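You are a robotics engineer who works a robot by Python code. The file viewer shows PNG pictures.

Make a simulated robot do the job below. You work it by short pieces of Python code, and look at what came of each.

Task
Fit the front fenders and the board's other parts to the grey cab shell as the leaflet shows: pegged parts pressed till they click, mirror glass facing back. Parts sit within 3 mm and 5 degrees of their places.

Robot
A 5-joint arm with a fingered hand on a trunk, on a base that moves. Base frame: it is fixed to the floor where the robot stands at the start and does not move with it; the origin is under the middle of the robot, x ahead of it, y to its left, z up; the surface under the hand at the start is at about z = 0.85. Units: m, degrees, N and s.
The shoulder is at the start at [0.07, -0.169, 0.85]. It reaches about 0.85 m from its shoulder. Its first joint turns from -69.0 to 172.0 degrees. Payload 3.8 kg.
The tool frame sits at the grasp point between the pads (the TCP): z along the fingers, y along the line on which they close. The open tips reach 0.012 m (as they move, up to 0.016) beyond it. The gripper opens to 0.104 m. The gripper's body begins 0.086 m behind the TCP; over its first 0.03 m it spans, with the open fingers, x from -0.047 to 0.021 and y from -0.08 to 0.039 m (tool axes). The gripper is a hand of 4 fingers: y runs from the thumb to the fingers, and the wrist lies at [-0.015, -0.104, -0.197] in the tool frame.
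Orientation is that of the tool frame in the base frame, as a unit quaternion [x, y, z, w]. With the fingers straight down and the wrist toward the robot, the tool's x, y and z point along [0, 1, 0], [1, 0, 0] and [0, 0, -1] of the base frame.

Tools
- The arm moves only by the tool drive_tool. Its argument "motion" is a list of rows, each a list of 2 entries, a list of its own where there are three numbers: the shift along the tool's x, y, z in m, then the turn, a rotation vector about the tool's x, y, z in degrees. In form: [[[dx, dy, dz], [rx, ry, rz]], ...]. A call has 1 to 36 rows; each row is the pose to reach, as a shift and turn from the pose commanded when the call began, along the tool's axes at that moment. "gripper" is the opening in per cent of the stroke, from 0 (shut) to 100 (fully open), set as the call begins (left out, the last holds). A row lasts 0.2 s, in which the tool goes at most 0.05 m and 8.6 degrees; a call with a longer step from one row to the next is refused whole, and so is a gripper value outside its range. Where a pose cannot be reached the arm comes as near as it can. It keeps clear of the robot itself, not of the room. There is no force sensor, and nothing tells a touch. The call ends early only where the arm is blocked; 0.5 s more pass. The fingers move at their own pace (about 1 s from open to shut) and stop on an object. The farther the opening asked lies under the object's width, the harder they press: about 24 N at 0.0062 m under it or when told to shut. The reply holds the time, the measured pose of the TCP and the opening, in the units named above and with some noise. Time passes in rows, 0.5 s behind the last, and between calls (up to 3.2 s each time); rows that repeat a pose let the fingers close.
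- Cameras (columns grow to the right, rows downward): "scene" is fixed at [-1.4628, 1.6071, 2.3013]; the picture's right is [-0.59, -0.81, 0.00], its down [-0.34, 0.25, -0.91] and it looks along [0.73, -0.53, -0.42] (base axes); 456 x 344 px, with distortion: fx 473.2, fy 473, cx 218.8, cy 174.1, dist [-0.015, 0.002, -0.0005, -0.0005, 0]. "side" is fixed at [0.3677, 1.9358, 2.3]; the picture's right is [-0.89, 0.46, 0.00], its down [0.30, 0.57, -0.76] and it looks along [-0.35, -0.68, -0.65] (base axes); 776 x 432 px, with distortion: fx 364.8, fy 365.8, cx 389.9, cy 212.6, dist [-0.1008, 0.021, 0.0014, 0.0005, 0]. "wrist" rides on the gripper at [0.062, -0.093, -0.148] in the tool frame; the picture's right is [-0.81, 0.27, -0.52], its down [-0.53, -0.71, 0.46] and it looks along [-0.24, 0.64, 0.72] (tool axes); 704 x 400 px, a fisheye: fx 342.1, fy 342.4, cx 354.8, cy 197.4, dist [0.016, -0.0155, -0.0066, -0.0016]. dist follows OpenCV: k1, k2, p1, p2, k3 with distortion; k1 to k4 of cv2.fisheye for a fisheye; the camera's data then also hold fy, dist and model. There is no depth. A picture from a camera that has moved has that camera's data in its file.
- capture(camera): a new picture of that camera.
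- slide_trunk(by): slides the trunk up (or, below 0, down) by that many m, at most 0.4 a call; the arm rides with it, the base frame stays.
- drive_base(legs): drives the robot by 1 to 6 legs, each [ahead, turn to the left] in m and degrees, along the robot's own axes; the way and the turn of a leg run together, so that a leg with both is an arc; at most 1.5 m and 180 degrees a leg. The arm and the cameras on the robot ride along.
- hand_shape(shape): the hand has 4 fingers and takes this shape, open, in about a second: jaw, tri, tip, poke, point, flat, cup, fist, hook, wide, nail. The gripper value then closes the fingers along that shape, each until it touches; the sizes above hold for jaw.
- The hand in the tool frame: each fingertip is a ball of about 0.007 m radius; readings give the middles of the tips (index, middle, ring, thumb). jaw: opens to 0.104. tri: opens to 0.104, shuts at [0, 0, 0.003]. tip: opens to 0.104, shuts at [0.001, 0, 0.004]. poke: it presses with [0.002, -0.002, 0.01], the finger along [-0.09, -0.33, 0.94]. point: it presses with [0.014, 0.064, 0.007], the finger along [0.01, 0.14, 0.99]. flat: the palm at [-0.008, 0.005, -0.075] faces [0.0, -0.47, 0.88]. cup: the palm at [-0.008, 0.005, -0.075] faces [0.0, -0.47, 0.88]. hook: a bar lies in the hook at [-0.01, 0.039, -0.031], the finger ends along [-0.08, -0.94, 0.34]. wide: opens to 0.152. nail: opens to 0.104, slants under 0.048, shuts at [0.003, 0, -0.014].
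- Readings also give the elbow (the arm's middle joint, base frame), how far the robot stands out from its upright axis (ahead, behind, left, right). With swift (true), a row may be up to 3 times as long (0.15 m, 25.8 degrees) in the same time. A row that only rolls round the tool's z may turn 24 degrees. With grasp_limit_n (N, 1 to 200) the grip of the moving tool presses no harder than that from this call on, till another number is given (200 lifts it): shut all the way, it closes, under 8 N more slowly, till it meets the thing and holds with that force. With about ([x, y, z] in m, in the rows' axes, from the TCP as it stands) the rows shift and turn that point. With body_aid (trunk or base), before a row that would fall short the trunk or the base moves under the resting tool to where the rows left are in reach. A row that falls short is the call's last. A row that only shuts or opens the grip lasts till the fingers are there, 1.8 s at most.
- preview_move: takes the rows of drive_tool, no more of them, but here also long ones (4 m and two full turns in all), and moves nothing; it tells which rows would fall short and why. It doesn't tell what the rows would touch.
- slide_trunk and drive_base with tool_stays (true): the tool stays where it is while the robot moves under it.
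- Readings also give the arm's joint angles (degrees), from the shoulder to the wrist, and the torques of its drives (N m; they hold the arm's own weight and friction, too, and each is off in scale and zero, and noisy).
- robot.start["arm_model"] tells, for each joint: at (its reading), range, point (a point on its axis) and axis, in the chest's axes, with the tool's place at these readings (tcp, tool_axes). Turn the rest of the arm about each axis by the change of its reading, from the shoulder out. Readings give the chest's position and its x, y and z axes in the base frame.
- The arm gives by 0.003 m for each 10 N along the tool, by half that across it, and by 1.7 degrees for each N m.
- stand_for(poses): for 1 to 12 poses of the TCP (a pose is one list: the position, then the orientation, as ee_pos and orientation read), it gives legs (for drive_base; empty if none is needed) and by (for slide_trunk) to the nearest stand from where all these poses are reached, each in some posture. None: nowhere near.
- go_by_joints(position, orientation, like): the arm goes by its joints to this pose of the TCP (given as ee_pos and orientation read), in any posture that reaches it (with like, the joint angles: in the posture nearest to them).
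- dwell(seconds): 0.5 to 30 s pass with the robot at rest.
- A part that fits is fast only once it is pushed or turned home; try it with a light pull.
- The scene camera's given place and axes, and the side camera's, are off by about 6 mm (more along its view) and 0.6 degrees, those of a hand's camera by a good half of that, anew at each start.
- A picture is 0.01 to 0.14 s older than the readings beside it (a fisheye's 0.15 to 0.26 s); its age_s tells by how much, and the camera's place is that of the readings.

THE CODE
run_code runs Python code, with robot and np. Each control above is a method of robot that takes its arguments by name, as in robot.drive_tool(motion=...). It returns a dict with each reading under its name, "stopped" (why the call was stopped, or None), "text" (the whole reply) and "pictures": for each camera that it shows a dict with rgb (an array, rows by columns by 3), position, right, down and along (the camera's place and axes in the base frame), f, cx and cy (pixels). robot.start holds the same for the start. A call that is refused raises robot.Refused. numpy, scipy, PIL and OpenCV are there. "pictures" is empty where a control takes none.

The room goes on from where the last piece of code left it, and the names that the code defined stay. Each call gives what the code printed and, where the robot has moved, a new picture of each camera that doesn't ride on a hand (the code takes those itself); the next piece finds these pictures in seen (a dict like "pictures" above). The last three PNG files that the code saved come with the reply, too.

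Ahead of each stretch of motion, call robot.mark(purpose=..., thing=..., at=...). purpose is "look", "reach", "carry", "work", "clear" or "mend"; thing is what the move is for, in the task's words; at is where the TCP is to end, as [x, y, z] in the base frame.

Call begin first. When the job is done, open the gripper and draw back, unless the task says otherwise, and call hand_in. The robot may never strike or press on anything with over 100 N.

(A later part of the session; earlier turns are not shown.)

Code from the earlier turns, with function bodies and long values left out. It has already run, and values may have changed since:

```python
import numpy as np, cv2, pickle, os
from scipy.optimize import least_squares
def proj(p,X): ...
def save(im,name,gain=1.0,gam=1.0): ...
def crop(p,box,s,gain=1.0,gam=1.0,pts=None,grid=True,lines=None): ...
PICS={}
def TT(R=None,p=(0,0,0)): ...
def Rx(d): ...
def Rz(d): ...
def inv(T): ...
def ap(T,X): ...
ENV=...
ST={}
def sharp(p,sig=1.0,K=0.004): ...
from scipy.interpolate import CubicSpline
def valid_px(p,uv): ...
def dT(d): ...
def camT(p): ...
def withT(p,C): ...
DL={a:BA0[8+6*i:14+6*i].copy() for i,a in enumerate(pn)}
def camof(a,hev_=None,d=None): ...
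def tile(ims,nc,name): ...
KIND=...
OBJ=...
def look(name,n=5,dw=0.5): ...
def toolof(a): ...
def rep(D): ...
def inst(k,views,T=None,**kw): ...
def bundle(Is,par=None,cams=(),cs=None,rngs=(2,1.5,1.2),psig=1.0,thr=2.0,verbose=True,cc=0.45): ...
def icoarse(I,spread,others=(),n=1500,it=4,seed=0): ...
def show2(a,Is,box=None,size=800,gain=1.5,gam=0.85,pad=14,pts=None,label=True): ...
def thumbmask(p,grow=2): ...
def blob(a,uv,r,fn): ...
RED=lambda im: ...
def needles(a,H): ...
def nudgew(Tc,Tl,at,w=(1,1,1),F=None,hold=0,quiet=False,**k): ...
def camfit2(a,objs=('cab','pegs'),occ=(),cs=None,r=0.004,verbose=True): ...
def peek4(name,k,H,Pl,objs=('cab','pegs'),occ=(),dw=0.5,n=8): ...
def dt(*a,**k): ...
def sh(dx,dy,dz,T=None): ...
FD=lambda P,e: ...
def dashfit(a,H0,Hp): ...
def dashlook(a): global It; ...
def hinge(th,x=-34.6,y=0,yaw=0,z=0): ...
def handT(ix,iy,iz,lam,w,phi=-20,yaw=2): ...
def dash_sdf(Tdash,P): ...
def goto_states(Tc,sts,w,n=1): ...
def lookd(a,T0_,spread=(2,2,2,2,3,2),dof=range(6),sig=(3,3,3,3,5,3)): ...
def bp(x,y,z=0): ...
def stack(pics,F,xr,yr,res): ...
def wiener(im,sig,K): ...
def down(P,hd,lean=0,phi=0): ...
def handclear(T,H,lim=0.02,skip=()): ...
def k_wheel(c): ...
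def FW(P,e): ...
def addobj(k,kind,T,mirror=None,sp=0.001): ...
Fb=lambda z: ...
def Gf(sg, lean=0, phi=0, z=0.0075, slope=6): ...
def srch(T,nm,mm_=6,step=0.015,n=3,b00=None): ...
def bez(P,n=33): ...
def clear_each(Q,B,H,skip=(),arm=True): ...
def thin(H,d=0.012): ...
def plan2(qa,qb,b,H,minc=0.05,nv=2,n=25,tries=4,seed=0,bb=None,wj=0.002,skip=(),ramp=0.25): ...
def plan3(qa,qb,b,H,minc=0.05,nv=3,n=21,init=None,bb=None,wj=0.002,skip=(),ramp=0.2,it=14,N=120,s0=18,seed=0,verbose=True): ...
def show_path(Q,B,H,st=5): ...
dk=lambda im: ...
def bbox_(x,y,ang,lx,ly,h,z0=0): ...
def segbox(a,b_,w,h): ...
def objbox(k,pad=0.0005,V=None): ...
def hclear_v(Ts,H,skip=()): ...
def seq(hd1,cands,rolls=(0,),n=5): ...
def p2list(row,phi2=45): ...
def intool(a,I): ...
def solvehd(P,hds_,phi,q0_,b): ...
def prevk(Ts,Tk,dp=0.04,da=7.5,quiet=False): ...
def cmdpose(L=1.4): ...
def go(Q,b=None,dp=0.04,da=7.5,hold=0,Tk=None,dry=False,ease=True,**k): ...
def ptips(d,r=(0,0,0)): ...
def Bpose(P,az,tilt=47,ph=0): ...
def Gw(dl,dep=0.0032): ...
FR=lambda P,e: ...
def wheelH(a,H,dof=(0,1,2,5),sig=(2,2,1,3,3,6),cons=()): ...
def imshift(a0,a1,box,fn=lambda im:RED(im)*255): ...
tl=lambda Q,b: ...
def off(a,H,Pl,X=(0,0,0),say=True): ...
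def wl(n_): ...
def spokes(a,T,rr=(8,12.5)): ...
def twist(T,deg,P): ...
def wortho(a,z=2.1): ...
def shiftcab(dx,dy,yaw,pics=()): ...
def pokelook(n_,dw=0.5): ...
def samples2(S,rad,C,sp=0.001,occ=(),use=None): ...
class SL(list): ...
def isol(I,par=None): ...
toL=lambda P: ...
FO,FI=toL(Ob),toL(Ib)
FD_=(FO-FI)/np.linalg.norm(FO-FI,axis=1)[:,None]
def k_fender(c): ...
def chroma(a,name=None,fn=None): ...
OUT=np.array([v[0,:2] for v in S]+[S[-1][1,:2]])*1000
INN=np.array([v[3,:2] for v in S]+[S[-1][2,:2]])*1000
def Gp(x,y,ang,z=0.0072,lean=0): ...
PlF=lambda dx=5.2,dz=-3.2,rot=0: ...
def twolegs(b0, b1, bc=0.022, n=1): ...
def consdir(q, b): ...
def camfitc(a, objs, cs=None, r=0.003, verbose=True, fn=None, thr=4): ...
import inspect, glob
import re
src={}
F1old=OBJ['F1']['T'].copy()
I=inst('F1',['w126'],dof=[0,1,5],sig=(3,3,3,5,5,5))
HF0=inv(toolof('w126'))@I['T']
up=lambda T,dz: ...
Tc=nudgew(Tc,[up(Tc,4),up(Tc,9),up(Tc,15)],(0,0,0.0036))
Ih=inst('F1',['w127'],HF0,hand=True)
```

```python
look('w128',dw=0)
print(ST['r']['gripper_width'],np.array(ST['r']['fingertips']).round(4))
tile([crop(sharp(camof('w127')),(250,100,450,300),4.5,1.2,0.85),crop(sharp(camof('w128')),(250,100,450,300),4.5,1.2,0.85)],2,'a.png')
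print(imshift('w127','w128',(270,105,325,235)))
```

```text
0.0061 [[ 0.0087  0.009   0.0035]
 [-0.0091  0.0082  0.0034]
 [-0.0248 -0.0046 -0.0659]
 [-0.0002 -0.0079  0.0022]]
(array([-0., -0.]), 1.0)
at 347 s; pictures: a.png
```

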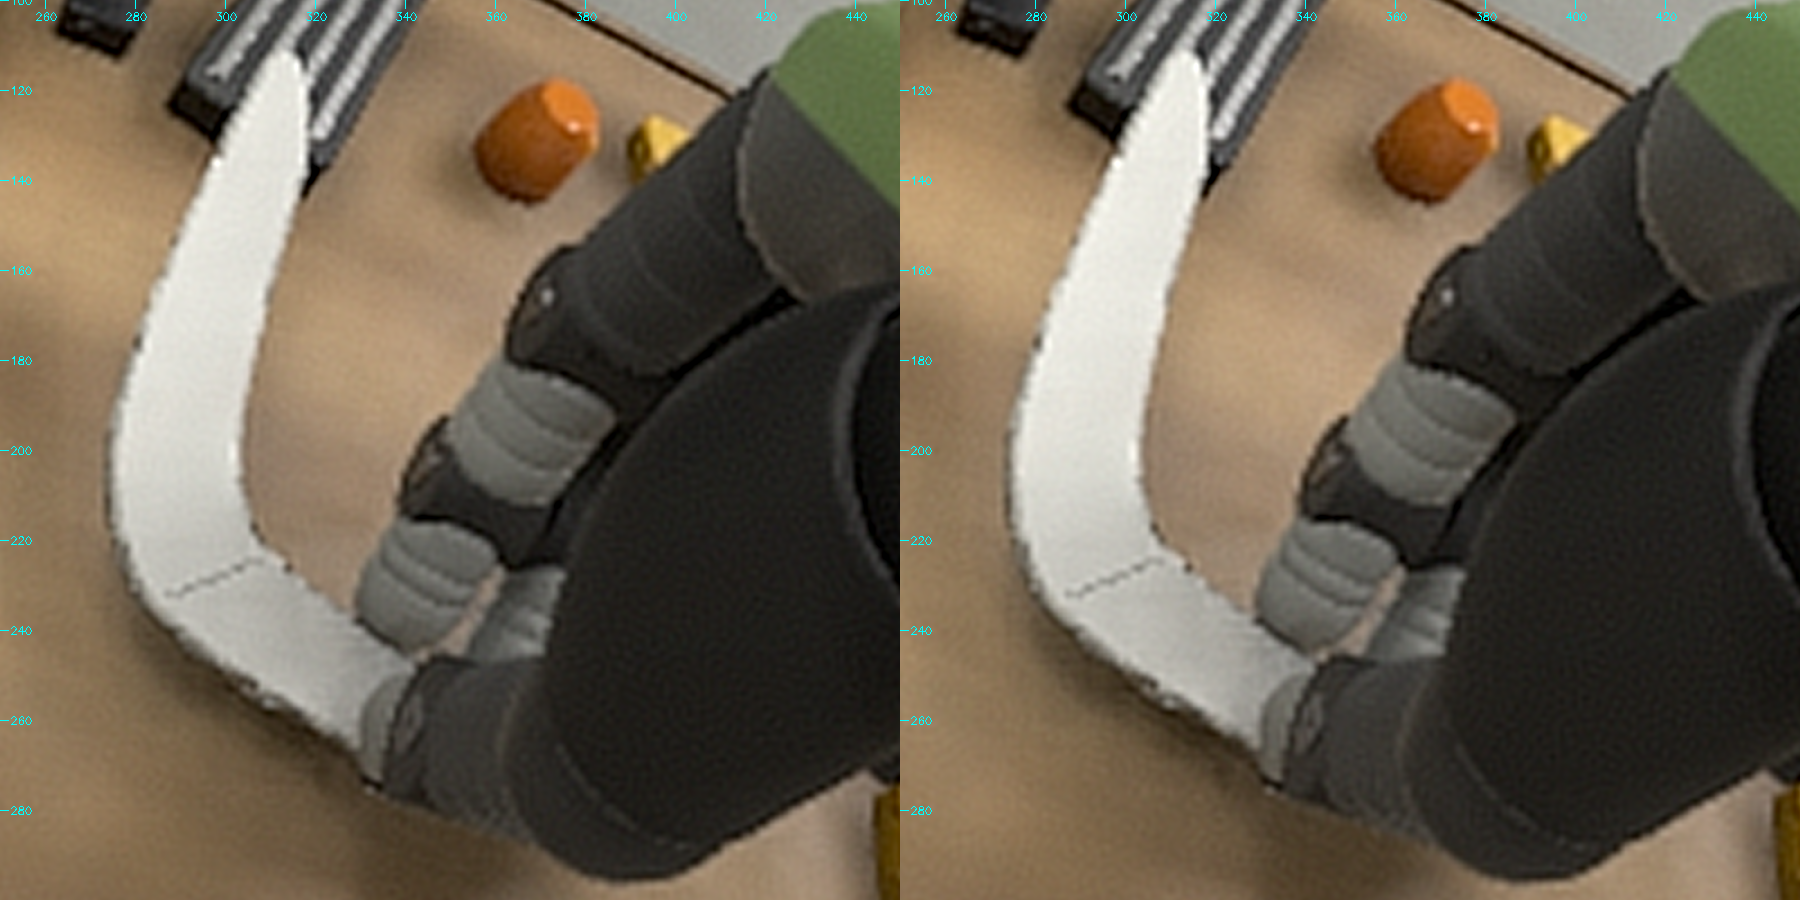

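```python
out=[]
for a0 in (-10,-20,-30,-40):
    H=HF0@TT(None,[0,0,0.005])@TT(Rx(a0),[0,0,-0.003])@TT(None,[0,0,-0.005])
    I=inst('F1',['w127'],H,hand=True,dof=range(6),piv=(0,0,0.005),sig=(3,3,3,15,6,6)); icoarse(I,(1.5,1.5,2,6,3,3)); bundle([I],verbose=False); out.append(I)
    print(a0,round(I['score']),rep(inv(HF0)@I['T']))
out.sort(key=lambda I:-I['score'])
I=out[0]
print('tips in fender',(ap(inv(I['T']),np.array(ST['r']['fingertips']))*1000).round(1))
print('tips in fender before',(ap(inv(HF0),PICS['w126']['tips'])*1000).round(1))
Tw=toolof('w127')@I['T']; S,rad=isol(I); V=ap(Tw,np.concatenate(S)); print('low',(V[:,2].min()-0.8566)*1000,rad)
tile([show2('w127',[I],box=(250,100,450,300),size=900,gain=1.1),show2('w127',[out[1]],box=(250,100,450,300),size=900,gain=1.1)],2,'a.png')
print(np.array(OUT).round(1).tolist(),np.array(INN).round(1).tolist())
```

```text
-10 40 (array([-2.4 , -3.17, -1.72]), array([-15.34,  -1.31,   1.38]))
-20 40 (array([-2.77, -3.43, -1.76]), array([-17.39,   0.56,   1.23]))
-30 40 (array([-1.8 , -3.96, -3.25]), array([-19.58,   2.51,  -0.47]))
-40 35 (array([-3.38, -4.  , -2.55]), array([-25.42,   4.52,   0.53]))
tips in fender [[  8.2  -7.7   9.9]
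 [ -9.6  -7.9   9.7]
 [-27.  -18.5  78.9]
 [ -1.7   7.4  16.2]]
tips in fender before [[  5.9 -10.2   9.3]
 [-11.2 -11.5   9.9]
 [-29.4   4.3  69.9]
 [ -4.8  15.3  10.5]]
low 7.242213966476063 [0.0026 0.0026 0.0026 0.0026 0.0026 0.0026 0.0026 0.0026 0.0026 0.0026 0.0026 0.0026 0.0026 0.0026 0.0026 0.0026 0.0026 0.0026]
[[-66.2, -63.0], [-64.7, -54.8], [-59.0, -39.7], [-52.2, -24.7], [-45.1, -11.0], [-40.0, -4.2], [-35.0, 1.2], [-28.7, 4.5], [-18.5, 7.0], [2.4, 8.5], [19.0, 9.5], [29.3, 9.0], [37.3, 6.7], [42.6, 0.2], [48.5, -6.2], [54.5, -27.2], [58.6, -46.7], [60.4, -58.4], [60.2, -62.3]] [[-63.2, -65.0], [-58.8, -57.7], [-49.4, -43.2], [-40.9, -28.9], [-32.7, -17.8], [-28.6, -14.2], [-25.5, -11.0], [-21.5, -9.0], [-15.9, -6.5], [2.7, -5.7], [17.1, -6.5], [24.0, -7.6], [28.5, -10.1], [31.5, -13.2], [34.3, -17.3], [40.6, -33.8], [46.2, -49.9], [51.2, -59.1], [57.7, -63.7]]
at 347 s; pictures: a.png
```

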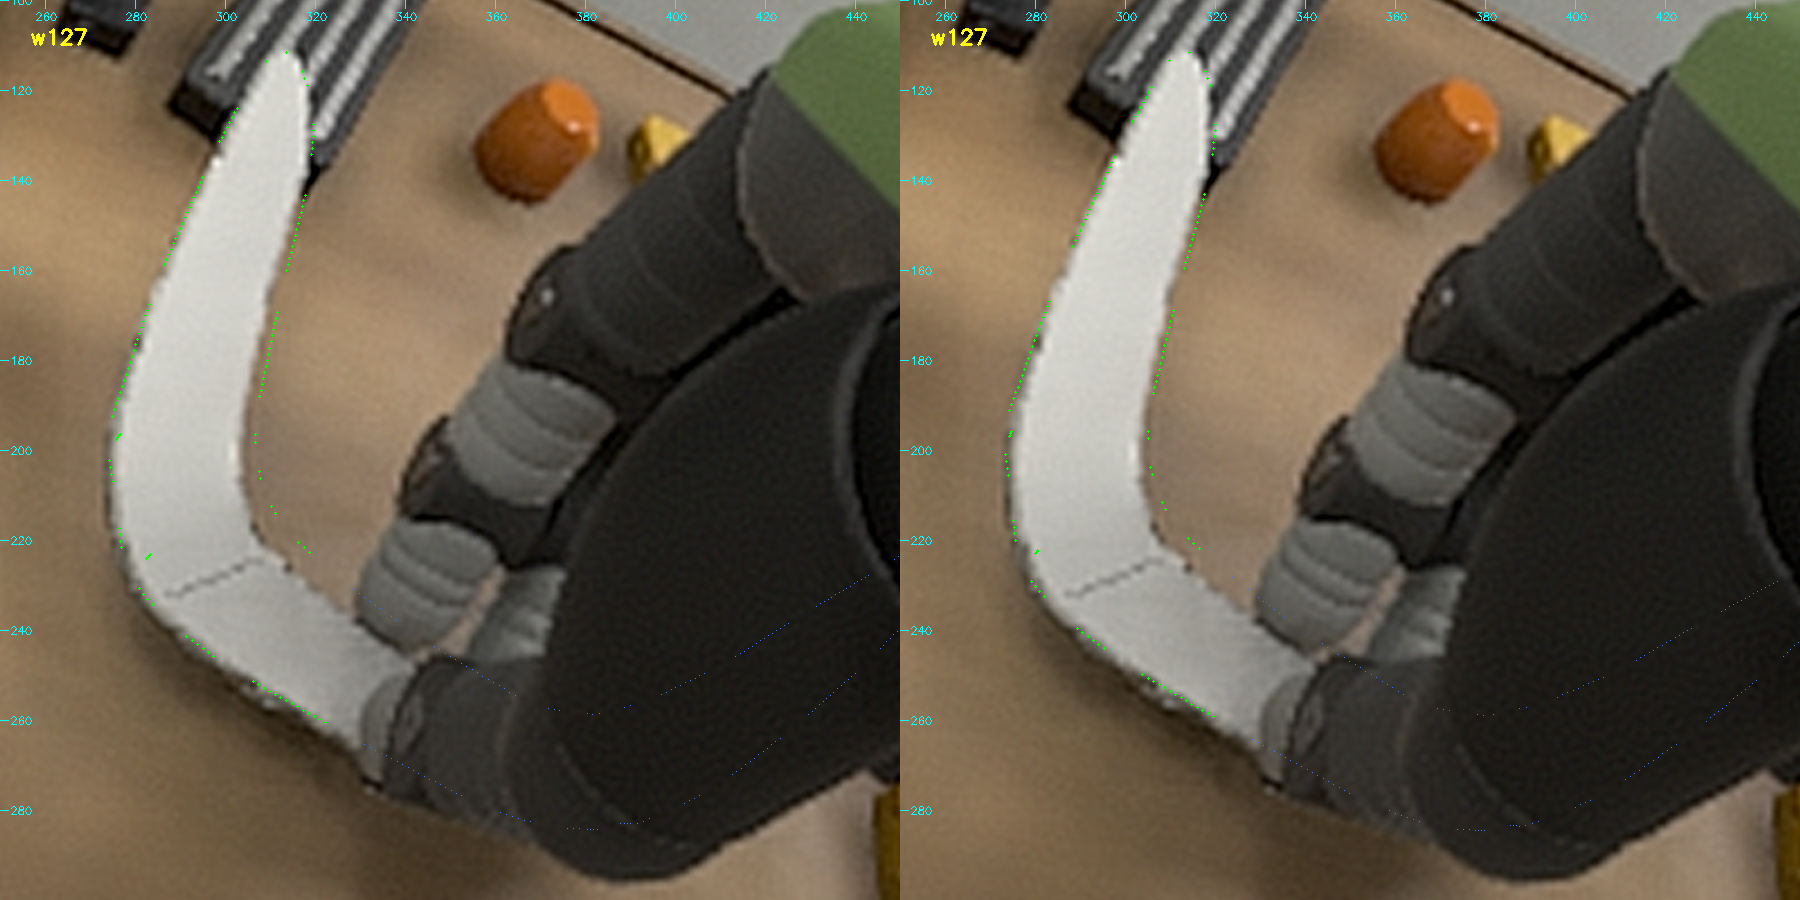

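```python
camfitc('w127',['panel','roof','grille','hl2'])
for a in ['w124','w125','w126','w127']:
    T=toolof(a); keep=DL[a].copy(); DL[a]=np.zeros(6); T0=toolof(a); DL[a]=keep
    print(a,'tips z fit',((ap(T,PICS[a]['tips'])[:,2]-0.8566)*1000).round(1),'raw',((ap(T0,PICS[a]['tips'])[:,2]-0.8566)*1000).round(1),(PICS[a]['tips'][[0,1,3]]*1000).round(1).tolist())
ims=[]
for a in ['w123','w124','w125']:
    for k in ['F1','F2']:
        I_=inst(k,[a]); c=camof(a); P=ap(OBJ[k]['T'],np.c_[np.array(OUT)/1000*[-1 if OBJ[k].get('mirror') else 1,1],np.zeros(len(OUT))]); uv=proj(c,P); m=(uv.min(0)+uv.max(0))/2; h=(uv.max(0)-uv.min(0)).max()/2+10
        ims.append(crop(sharp(c),(int(m[0]-h),int(m[1]-h),int(m[0]-h)+int(2*h),int(m[1]-h)+int(2*h)),660.01/int(2*h),1.1,0.9))
tile(ims,3,'a.png')
```

```text
panel  w127c:24/0.20
  roof  w127c:412/0.51
  grille  w127c:180/0.34
  hl2  w127c:31/0.71
  cam w127c [-0.2 -1.7  1.  -0.1 -1.4 -2.1]
w124 tips z fit [ 9.6  9.4 69.1 11. ] raw [10.   9.8 69.5 11.4] [[8.1, 20.3, 4.0], [-9.4, 20.9, 4.2], [-0.3, -21.7, 3.0]]
w125 tips z fit [ 7.7  7.5 67.3  9.4] raw [ 7.5  7.3 67.1  9.2] [[8.0, 20.6, 4.1], [-9.4, 20.9, 4.2], [-0.3, -21.7, 3.0]]
w126 tips z fit [ 9.3  9.9 69.9 10.5] raw [ 7.6  8.2 68.1  8.7] [[8.7, 11.6, 4.0], [-8.4, 11.5, 3.4], [0.1, -14.7, 3.3]]
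w127 tips z fit [22.  22.2 91.7 23.5] raw [22.2 22.4 91.8 23.6] [[8.7, 9.0, 3.5], [-9.1, 8.2, 3.4], [-0.2, -7.9, 2.2]]
at 347 s; pictures: a.png
```

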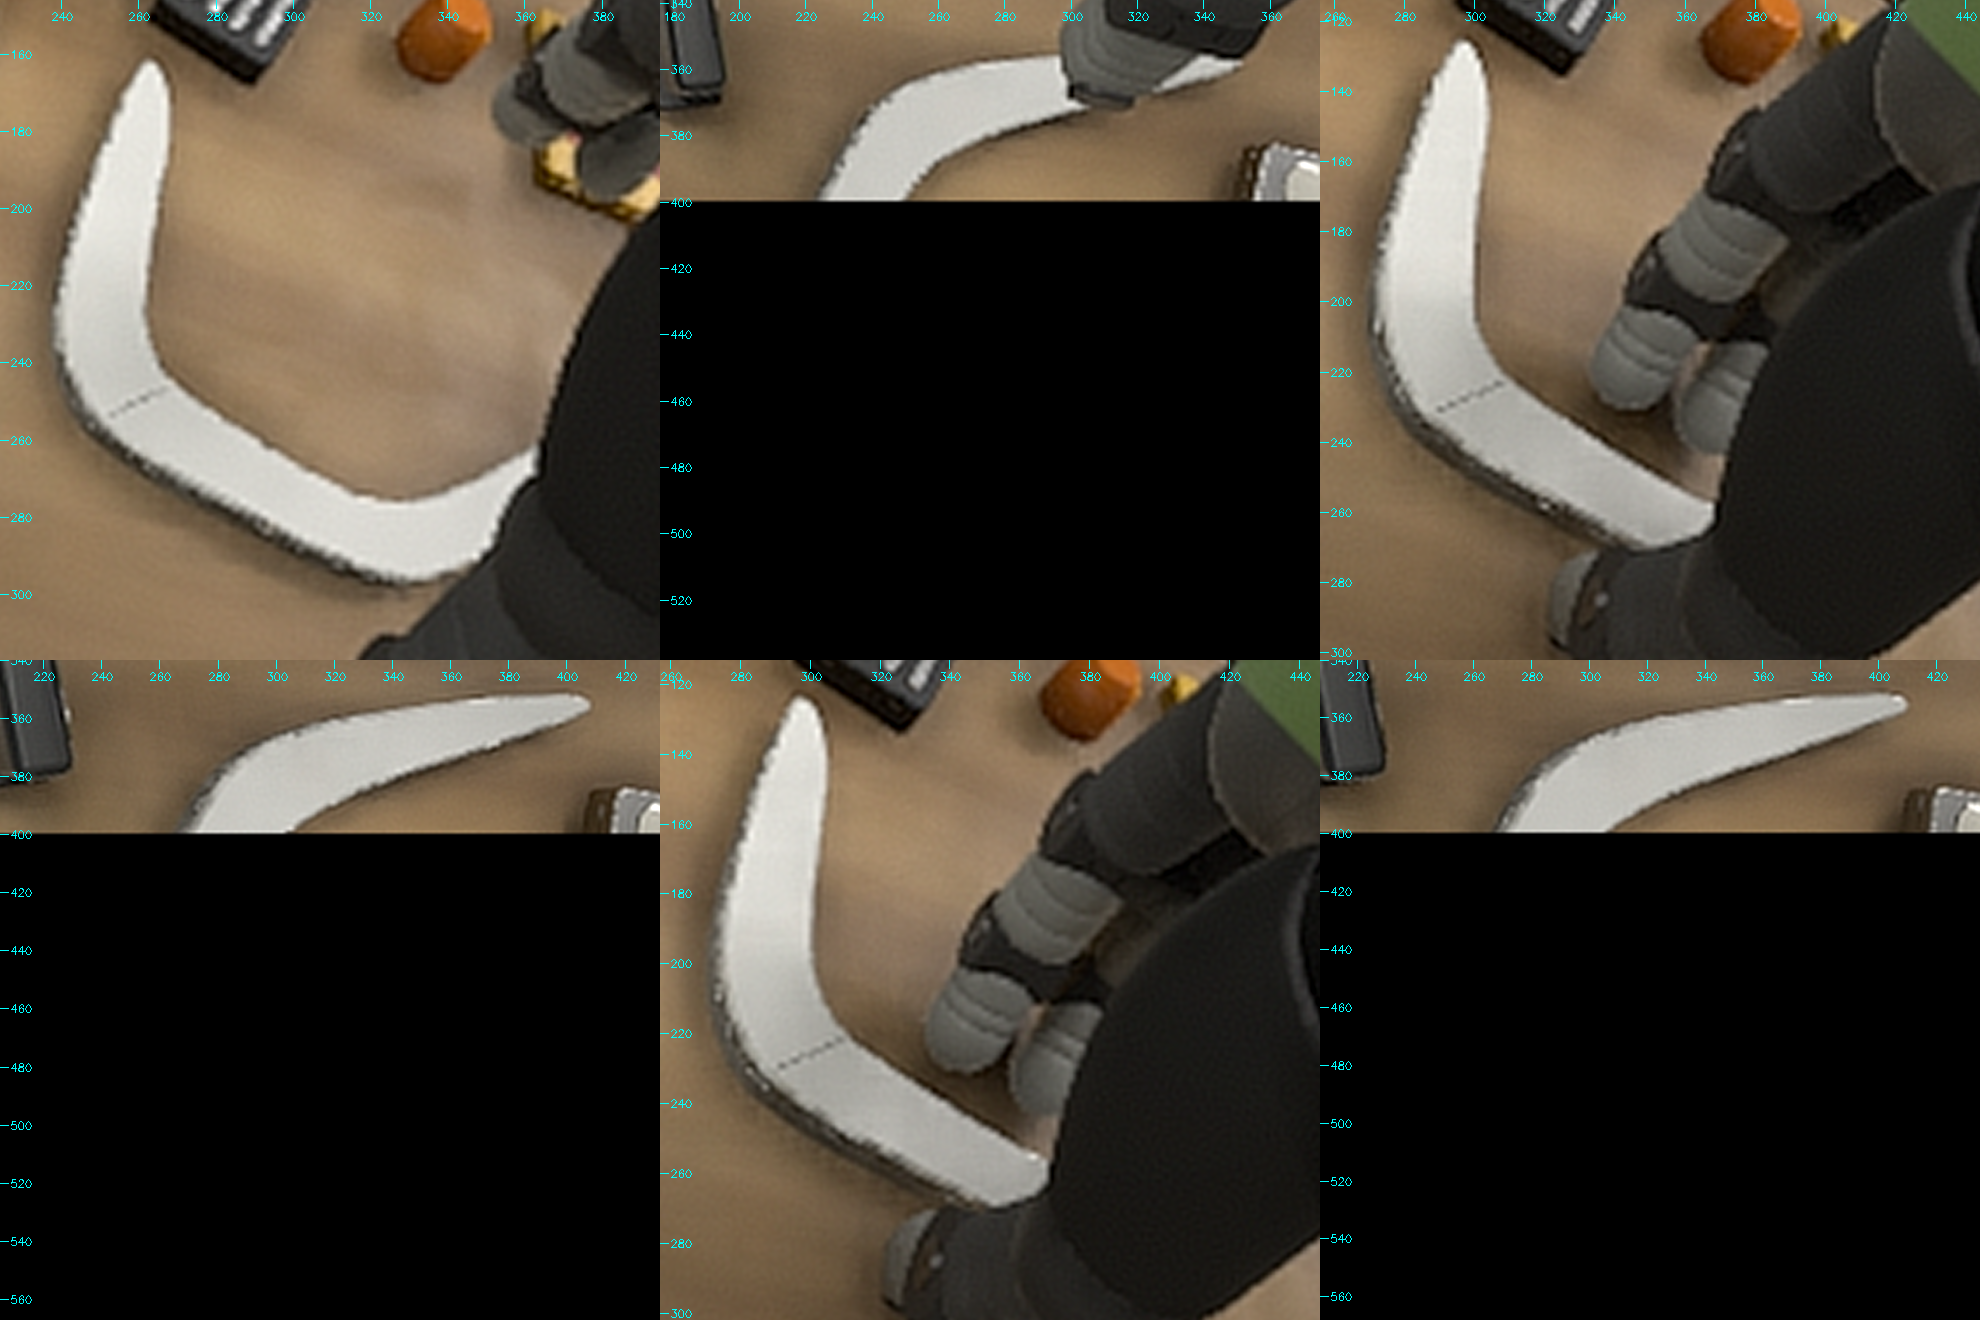

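```python
OBJ['F1']['T']=F1old
cand=[]
for a in PICS:
    if not re.fullmatch(r'w\d+',a) or int(a[1:])>125: continue
    c=camof(a)
    for k in ['F1','F2']:
        X=OBJ[k]['T'][:3,3]; v=c['position']-X
        if -v@c['along']<0.05: continue
        uv=proj(c,X[None])
        if not valid_px(c,uv)[0]: continue
        d=np.linalg.norm(v); vl=OBJ[k]['T'][:3,:3].T@v/d
        if d<0.45: cand.append((k,a,round(d,2),vl.round(2).tolist()))
for x in sorted(cand): print(x)
```

```text
('F1', 'w10', np.float64(0.34), [0.46, 0.07, 0.89])
('F1', 'w103', np.float64(0.35), [0.45, -0.76, 0.46])
('F1', 'w104', np.float64(0.35), [0.45, -0.76, 0.46])
('F1', 'w105', np.float64(0.43), [0.27, -0.13, 0.95])
('F1', 'w123', np.float64(0.24), [0.19, 0.42, 0.89])
('F1', 'w124', np.float64(0.2), [0.27, 0.49, 0.83])
('F1', 'w125', np.float64(0.2), [0.27, 0.49, 0.83])
('F1', 'w70', np.float64(0.44), [-0.02, -0.37, 0.93])
('F1', 'w84', np.float64(0.35), [0.4, -0.79, 0.47])
('F1', 'w85', np.float64(0.35), [0.4, -0.81, 0.44])
('F1', 'w86', np.float64(0.35), [0.39, -0.81, 0.44])
('F1', 'w9', np.float64(0.44), [0.35, 0.05, 0.93])
('F1', 'w99', np.float64(0.35), [0.46, -0.74, 0.5])
('F2', 'w10', np.float64(0.35), [0.27, 0.44, 0.86])
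('F2', 'w78', np.float64(0.18), [0.67, 0.04, 0.74])
('F2', 'w79', np.float64(0.1), [0.85, 0.09, 0.52])
('F2', 'w80', np.float64(0.09), [0.87, 0.1, 0.49])
('F2', 'w81', np.float64(0.09), [0.87, 0.1, 0.49])
('F2', 'w82', np.float64(0.09), [0.86, 0.11, 0.5])
('F2', 'w83', np.float64(0.09), [0.86, 0.1, 0.51])
('F2', 'w84', np.float64(0.44), [0.89, 0.26, 0.38])
('F2', 'w85', np.float64(0.44), [0.9, 0.25, 0.35])
('F2', 'w86', np.float64(0.44), [0.9, 0.25, 0.35])
('F2', 'w9', np.float64(0.45), [0.21, 0.34, 0.92])
at 347 s; pictures: none, as the robot has not moved
```

```python
ims=[]
for k,a in [('F2','w78'),('F2','w79'),('F2','w80'),('F1','w84'),('F1','w103'),('F1','w10')]:
    c=camof(a); P=ap(OBJ[k]['T'],np.c_[np.r_[OUT,INN]/1000*[-1 if OBJ[k].get('mirror') else 1,1],np.zeros(2*len(OUT))]); uv=proj(c,P); uv=np.clip(uv,0,[704,400]); m=(uv.min(0)+uv.max(0))/2; h=(uv.max(0)-uv.min(0)).max()/2+10
    ims.append(crop(sharp(c),(int(m[0]-h),int(m[1]-h),int(m[0]-h)+int(2*h),int(m[1]-h)+int(2*h)),660.01/int(2*h),1.2,0.9))
tile(ims,3,'a.png')
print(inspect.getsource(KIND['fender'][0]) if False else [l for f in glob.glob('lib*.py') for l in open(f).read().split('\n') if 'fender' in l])
```

```text
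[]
at 347 s; pictures: a.png
```

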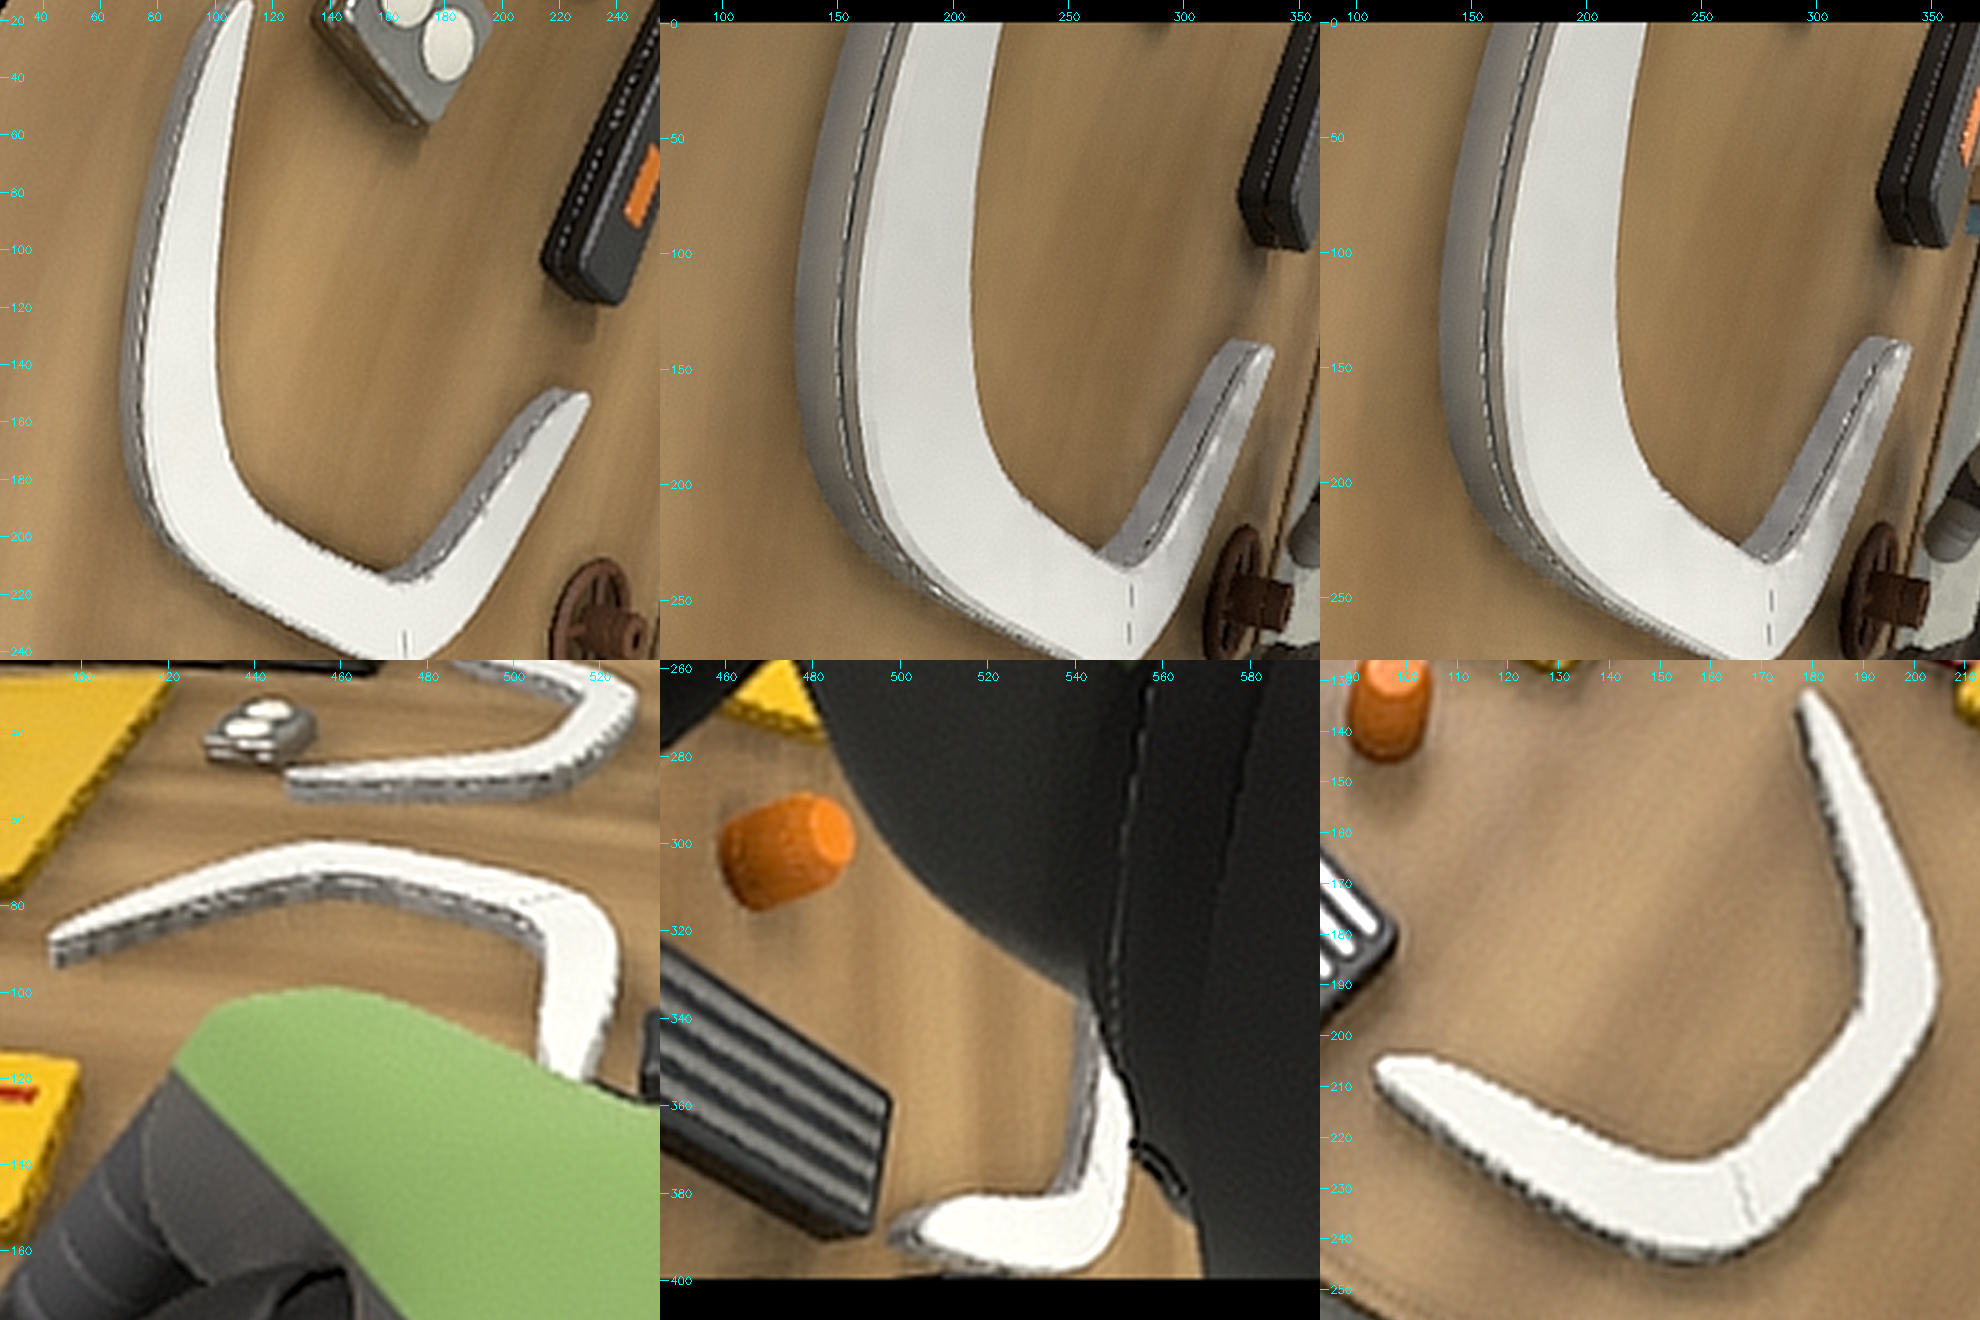

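```python
import dis
open('lib19.py','w').write('''
from scipy.interpolate import CubicSpline
from scipy.optimize import least_squares
from matplotlib.path import Path as MPath
''' .replace('from matplotlib.path import Path as MPath\n','')+'''
def cres(C,n):
    C=np.r_[C,C[:1]]; s=np.r_[0,np.cumsum(np.linalg.norm(np.diff(C,axis=0),axis=1))]; f=CubicSpline(s,C,bc_type='periodic'); u=np.linspace(0,s[-1],n,endpoint=False); return f(u)
def cnorm(C):
    d=np.roll(C,-1,0)-np.roll(C,1,0); d/=np.linalg.norm(d,axis=1)[:,None]; n=np.c_[d[:,1],-d[:,0]]; A=(C[:,0]*np.roll(C[:,1],-1)-C[:,1]*np.roll(C[:,0],-1)).sum(); return n*np.sign(A)
def pedges(C,t,r,cam,idx=None,ty=None):
    # edge points (mm, part frame) of a plate seen from cam (mm, part frame): type 0 far silhouette, 1 foot of near wall, 2 rim of near wall
    N=cnorm(C); v=cam[None]-np.c_[C,np.full(len(C),t)]; a=np.arctan2((v[:,:2]*N).sum(1),v[:,2])
    if idx is None:
        i0=np.where(a<0.02)[0]; i1=np.where(a>0.25)[0]; idx=np.r_[i0,i1,i1]; ty=np.r_[np.zeros(len(i0)),np.ones(len(i1)),np.full(len(i1),2)].astype(int)
    a=a[idx]; N=N[idx]; b=np.where(ty==0,-a,np.radians(25)); P=np.c_[C[idx]-N*(r*(1-np.cos(b)))[:,None],t-r+r*np.sin(b)]; P[ty==1]=np.c_[C[idx],np.zeros(len(idx))][ty==1]
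    return P,idx,ty,N
def smeas(p,uv,n,sg,rng):
    s=np.arange(-rng-1,rng+1.01,0.25); tg=np.c_[-n[:,1],n[:,0]]; im=p['rgb'].astype(np.float32); prof=0
    for o in (-1,0,1):
        X=uv[:,None]+s[None,:,None]*n[:,None]+o*tg[:,None]; prof=prof+cv2.remap(im,X[...,0].astype(np.float32),X[...,1].astype(np.float32),cv2.INTER_CUBIC)/3
    g=((prof[:,4:]-prof[:,:-4])*sg[:,None,:]).sum(2); sc=s[2:-2]; pk=(g[:,1:-1]>=g[:,:-2])&(g[:,1:-1]>g[:,2:]); w=np.sqrt(np.maximum(g[:,1:-1],0))*np.exp(-0.5*(sc[1:-1]/(rng*0.8))**2)*pk
    k=w.argmax(1)+1; r=np.arange(len(uv)); a,b_,c=g[r,k-1],g[r,k],g[r,k+1]; return sc[k]+0.25*np.clip(0.5*(a-c)/(a-2*b_+c-1e-9),-1,1),b_*(w.max(1)>0)
def pobs(c,T,C,t,r,rng,sgs,types=(0,1,2),thr=3,mask=True):
    cam=ap(inv(T),c['position'])*1000; P,idx,ty,N=pedges(C,t,r,cam); uv=proj(c,ap(T,P/1000)); tg=proj(c,ap(T,(P+np.c_[-N[:,1],N[:,0],0*ty]*0.1)/1000))-uv; tg/=np.linalg.norm(tg,axis=1)[:,None]; n=np.c_[-tg[:,1],tg[:,0]]
    o=np.where((ty==0)[:,None],np.c_[N,0*ty+0.5],np.c_[N*0.3,0*ty-1.0]); n*=np.sign(((proj(c,ap(T,(P+o*0.1)/1000))-uv)*n).sum(1))[:,None]
    top=proj(c,ap(T,np.c_[C,np.full(len(C),t)]/1000)).astype(np.float32); ok=valid_px(c if mask else dict(c,mask=None),uv)&np.isin(ty,types)
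    ok&=np.array([y!=1 or cv2.pointPolygonTest(top,(float(u[0]),float(u[1])),True)<-2.0 for u,y in zip(uv,ty)])
    if ok.sum()==0: return None
    d,g=smeas(c,uv[ok],n[ok],np.array(sgs,float)[ty[ok]],rng); k=g>thr
    return dict(idx=idx[ok][k],ty=ty[ok][k],n=n[ok][k],uv=(uv[ok]+d[:,None]*n[ok])[k],w=np.sqrt(np.minimum(g[k],15)/15),uv0=uv[ok],all=uv)
def pres(c,T,C,t,r,o):
    P=pedges(C,t,r,ap(inv(T),c['position'])*1000,o['idx'],o['ty'])[0]; return ((proj(c,ap(T,P/1000))-o['uv'])*o['n']).sum(1)*o['w']
def pshow(c,T,C,t,r,box=None,size=800,gain=1.2,pts=None):
    P=pedges(C,t,r,ap(inv(T),c['position'])*1000)[0]; uv=proj(c,ap(T,P/1000)); ok=valid_px(c,uv)
    if box is None:
        u=np.clip(uv[ok],0,[704,400]); m=(u.min(0)+u.max(0))/2; h=int((u.max(0)-u.min(0)).max()/2+10); box=(int(m[0])-h,int(m[1])-h,int(m[0])+h,int(m[1])+h)
    s=(size+0.01)/max(box[2]-box[0],box[3]-box[1]); im=crop(sharp(c),box,s,gain,0.9,pts=pts)
    for (u,v),k in zip((uv-box[:2])*s,ok): cv2.circle(im,(int(round(u)),int(round(v))),1 if k else 0,(255,0,0) if k else (60,120,255),-1)
    return im
''')
exec(open('lib19.py').read())
S,rad=KIND['fender'][0](KIND['fender'][1]),None
kp=KIND['fender'][1]
Oo=np.array(FO)+np.array([kp['o%d'%i] for i in range(19)])[:,None]*np.array(FD_); Ii=np.array(FI)+np.array([kp['i%d'%i] for i in range(19)])[:,None]*np.array(FD_)
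print(np.abs(Oo-OUT).max(),np.abs(Ii-INN).max())
C0=cres(np.r_[OUT,INN[::-1]],300)
MIR=np.diag([-1.,1,1,1])
SGW=[[0,-.4,-.6],[0.7,0,-0.7],[-.33,-.33,-.33]]
VW=[('F2','w78'),('F2','w79'),('F1','w123'),('F1','w124'),('F1','w125'),('F1','w84'),('F1','w10'),('F2','w10'),('F2','w124')]
TF={'F1':F1old.copy(),'F2':OBJ['F2']['T']@MIR}
tile([pshow(camof(a),TF[k],C0,8,1,size=660) for k,a in VW[:6]],3,'a.png')
```

```text
1.729302459418669 1.729302459418669
at 347 s; pictures: a.png
```

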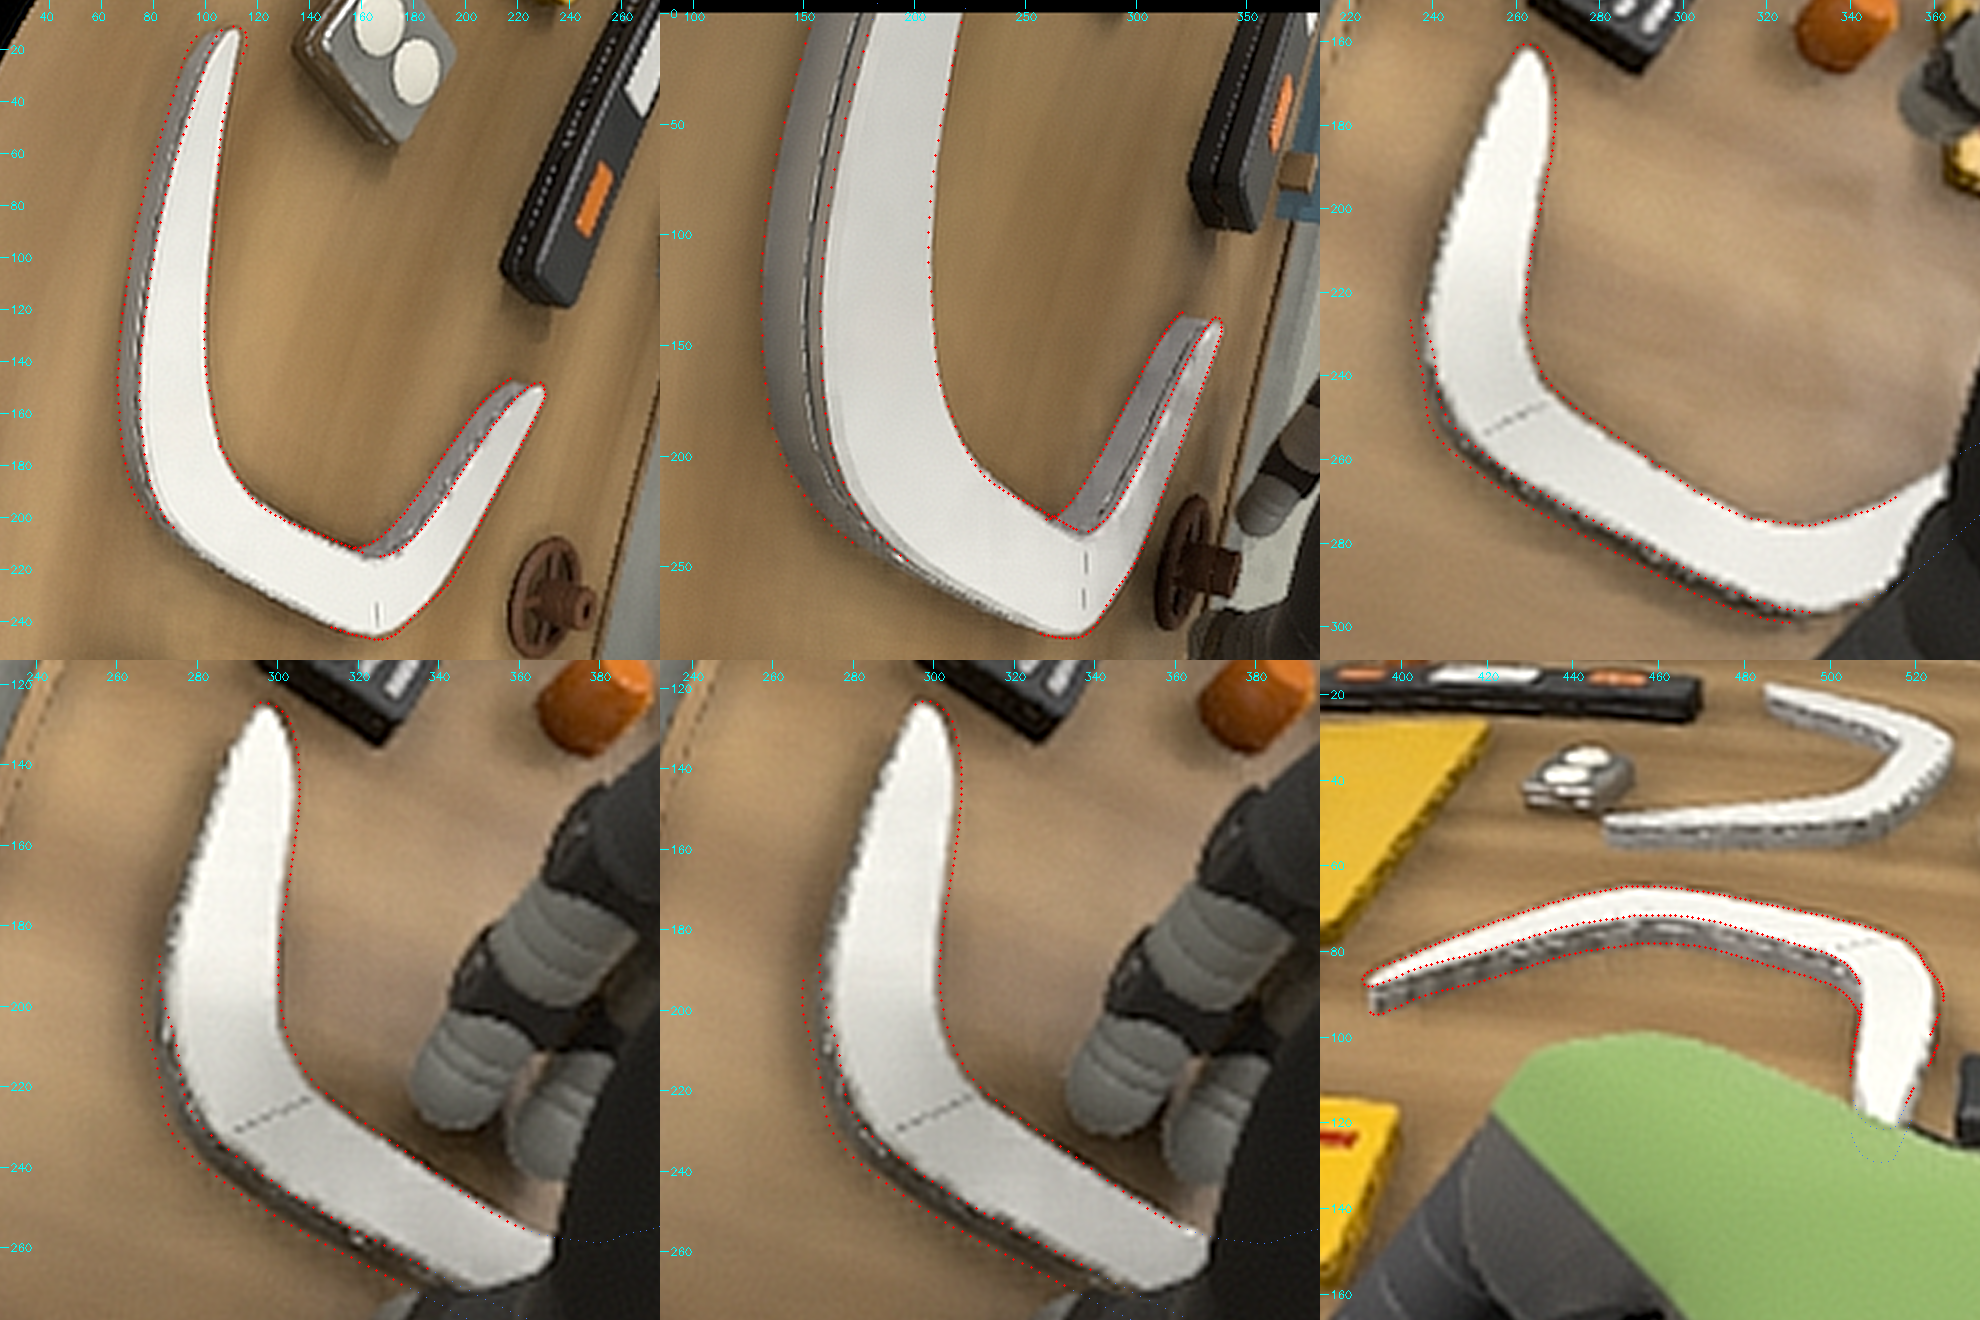

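```python
def fitshape(C0,t,r,VW,TF,rngs=(3,2,1.5),nk=75,sm=0.12):
    N0=cnorm(C0); n=len(C0); kk=np.linspace(0,n,nk+1); B=CubicSpline(kk,np.r_[np.eye(nk),np.eye(nk)[:1]],bc_type='periodic')(np.arange(n))
    cams=sorted(set(a for k,a in VW)); ks=sorted(TF); x=np.r_[np.zeros(nk),t,r,np.zeros(3*len(ks)+6*len(cams))]
    def un(x):
        C=C0+N0*(B@x[:nk])[:,None]; o=nk+2; T={k:TF[k]@TT(Rz(x[o+3*i+2]),[x[o+3*i]/1000,x[o+3*i+1]/1000,0]) for i,k in enumerate(ks)}; o+=3*len(ks)
        cs={a:withT(PICS[a],camT(camof(a))@dT(x[o+6*i:o+6*i+6]/1000)) for i,a in enumerate(cams)}; return C,x[nk],x[nk+1],T,cs
    for rng in rngs:
        C,t_,r_,T,cs=un(x); O=[pobs(cs[a],T[k],C,t_,r_,rng,SGW) for k,a in VW]
        def f(x):
            C,t_,r_,T,cs=un(x); o=nk+2; e=x[:nk]
            return np.r_[np.concatenate([pres(cs[a],T[k],C,t_,r_,ob) for (k,a),ob in zip(VW,O)]),e/3,(np.roll(e,1)+np.roll(e,-1)-2*e)*0.5,(r_-1)/0.5,x[o:o+3*len(ks)]/2,x[o+3*len(ks):]/np.tile([1,1,1,2,2,2],len(cams))*0.7]
        s=least_squares(f,x,loss='soft_l1',f_scale=0.4,max_nfev=8); x=s.x; C,t_,r_,T,cs=un(x)
        print(rng,'t %.2f r %.2f'%(t_,r_),[(a,len(ob['w']),round(float(np.median(np.abs(pres(cs[a],T[k],C,t_,r_,ob)))),2)) for (k,a),ob in zip(VW,O)])
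    print(x[nk+2:].round(1))
    return C,t_,r_,T,cs
C1,t1,r1,T1,cs1=fitshape(C0,8,1,VW,TF)
C1=cres(C1,300)
tile([pshow(cs1[a],T1[k],C1,t1,r1,size=660) for k,a in VW[:6]],3,'a.png')
```

```text
3 t 8.40 r 2.07 [('w78', 365, 0.13), ('w79', 295, 0.21), ('w123', 236, 0.2), ('w124', 162, 0.17), ('w125', 163, 0.22), ('w84', 351, 0.13), ('w10', 367, 0.23), ('w10', 350, 0.15), ('w124', 99, 0.53)]
2 t 8.65 r 2.27 [('w78', 367, 0.14), ('w79', 301, 0.14), ('w123', 241, 0.16), ('w124', 164, 0.16), ('w125', 165, 0.14), ('w84', 339, 0.12), ('w10', 369, 0.13), ('w10', 355, 0.14), ('w124', 103, 0.29)]
1.5 t 8.70 r 2.34 [('w78', 370, 0.14), ('w79', 301, 0.14), ('w123', 234, 0.17), ('w124', 171, 0.16), ('w125', 169, 0.13), ('w84', 340, 0.11), ('w10', 368, 0.13), ('w10', 353, 0.13), ('w124', 106, 0.28)]
[-0.1 -0.8  0.5 -0.3  0.1  0.1  0.3  0.7  0.4 -1.3 -0.6 -0.4  0.2 -0.3  0.2  0.9 -0.2 -0.1  0.2 -0.5 -0.1 -0.5  0.2 -0.   0.4 -0.2 -0.2 -0.3  0.3  0.  -0.7
  0.1  0.5  0.1  0.7 -3.9 -0.8  0.2  0.5 -0.8  2.8 -0.7 -0.2 -0.2 -0.3 -0.1 -0.2  0.3]
at 347 s; pictures: a.png
```

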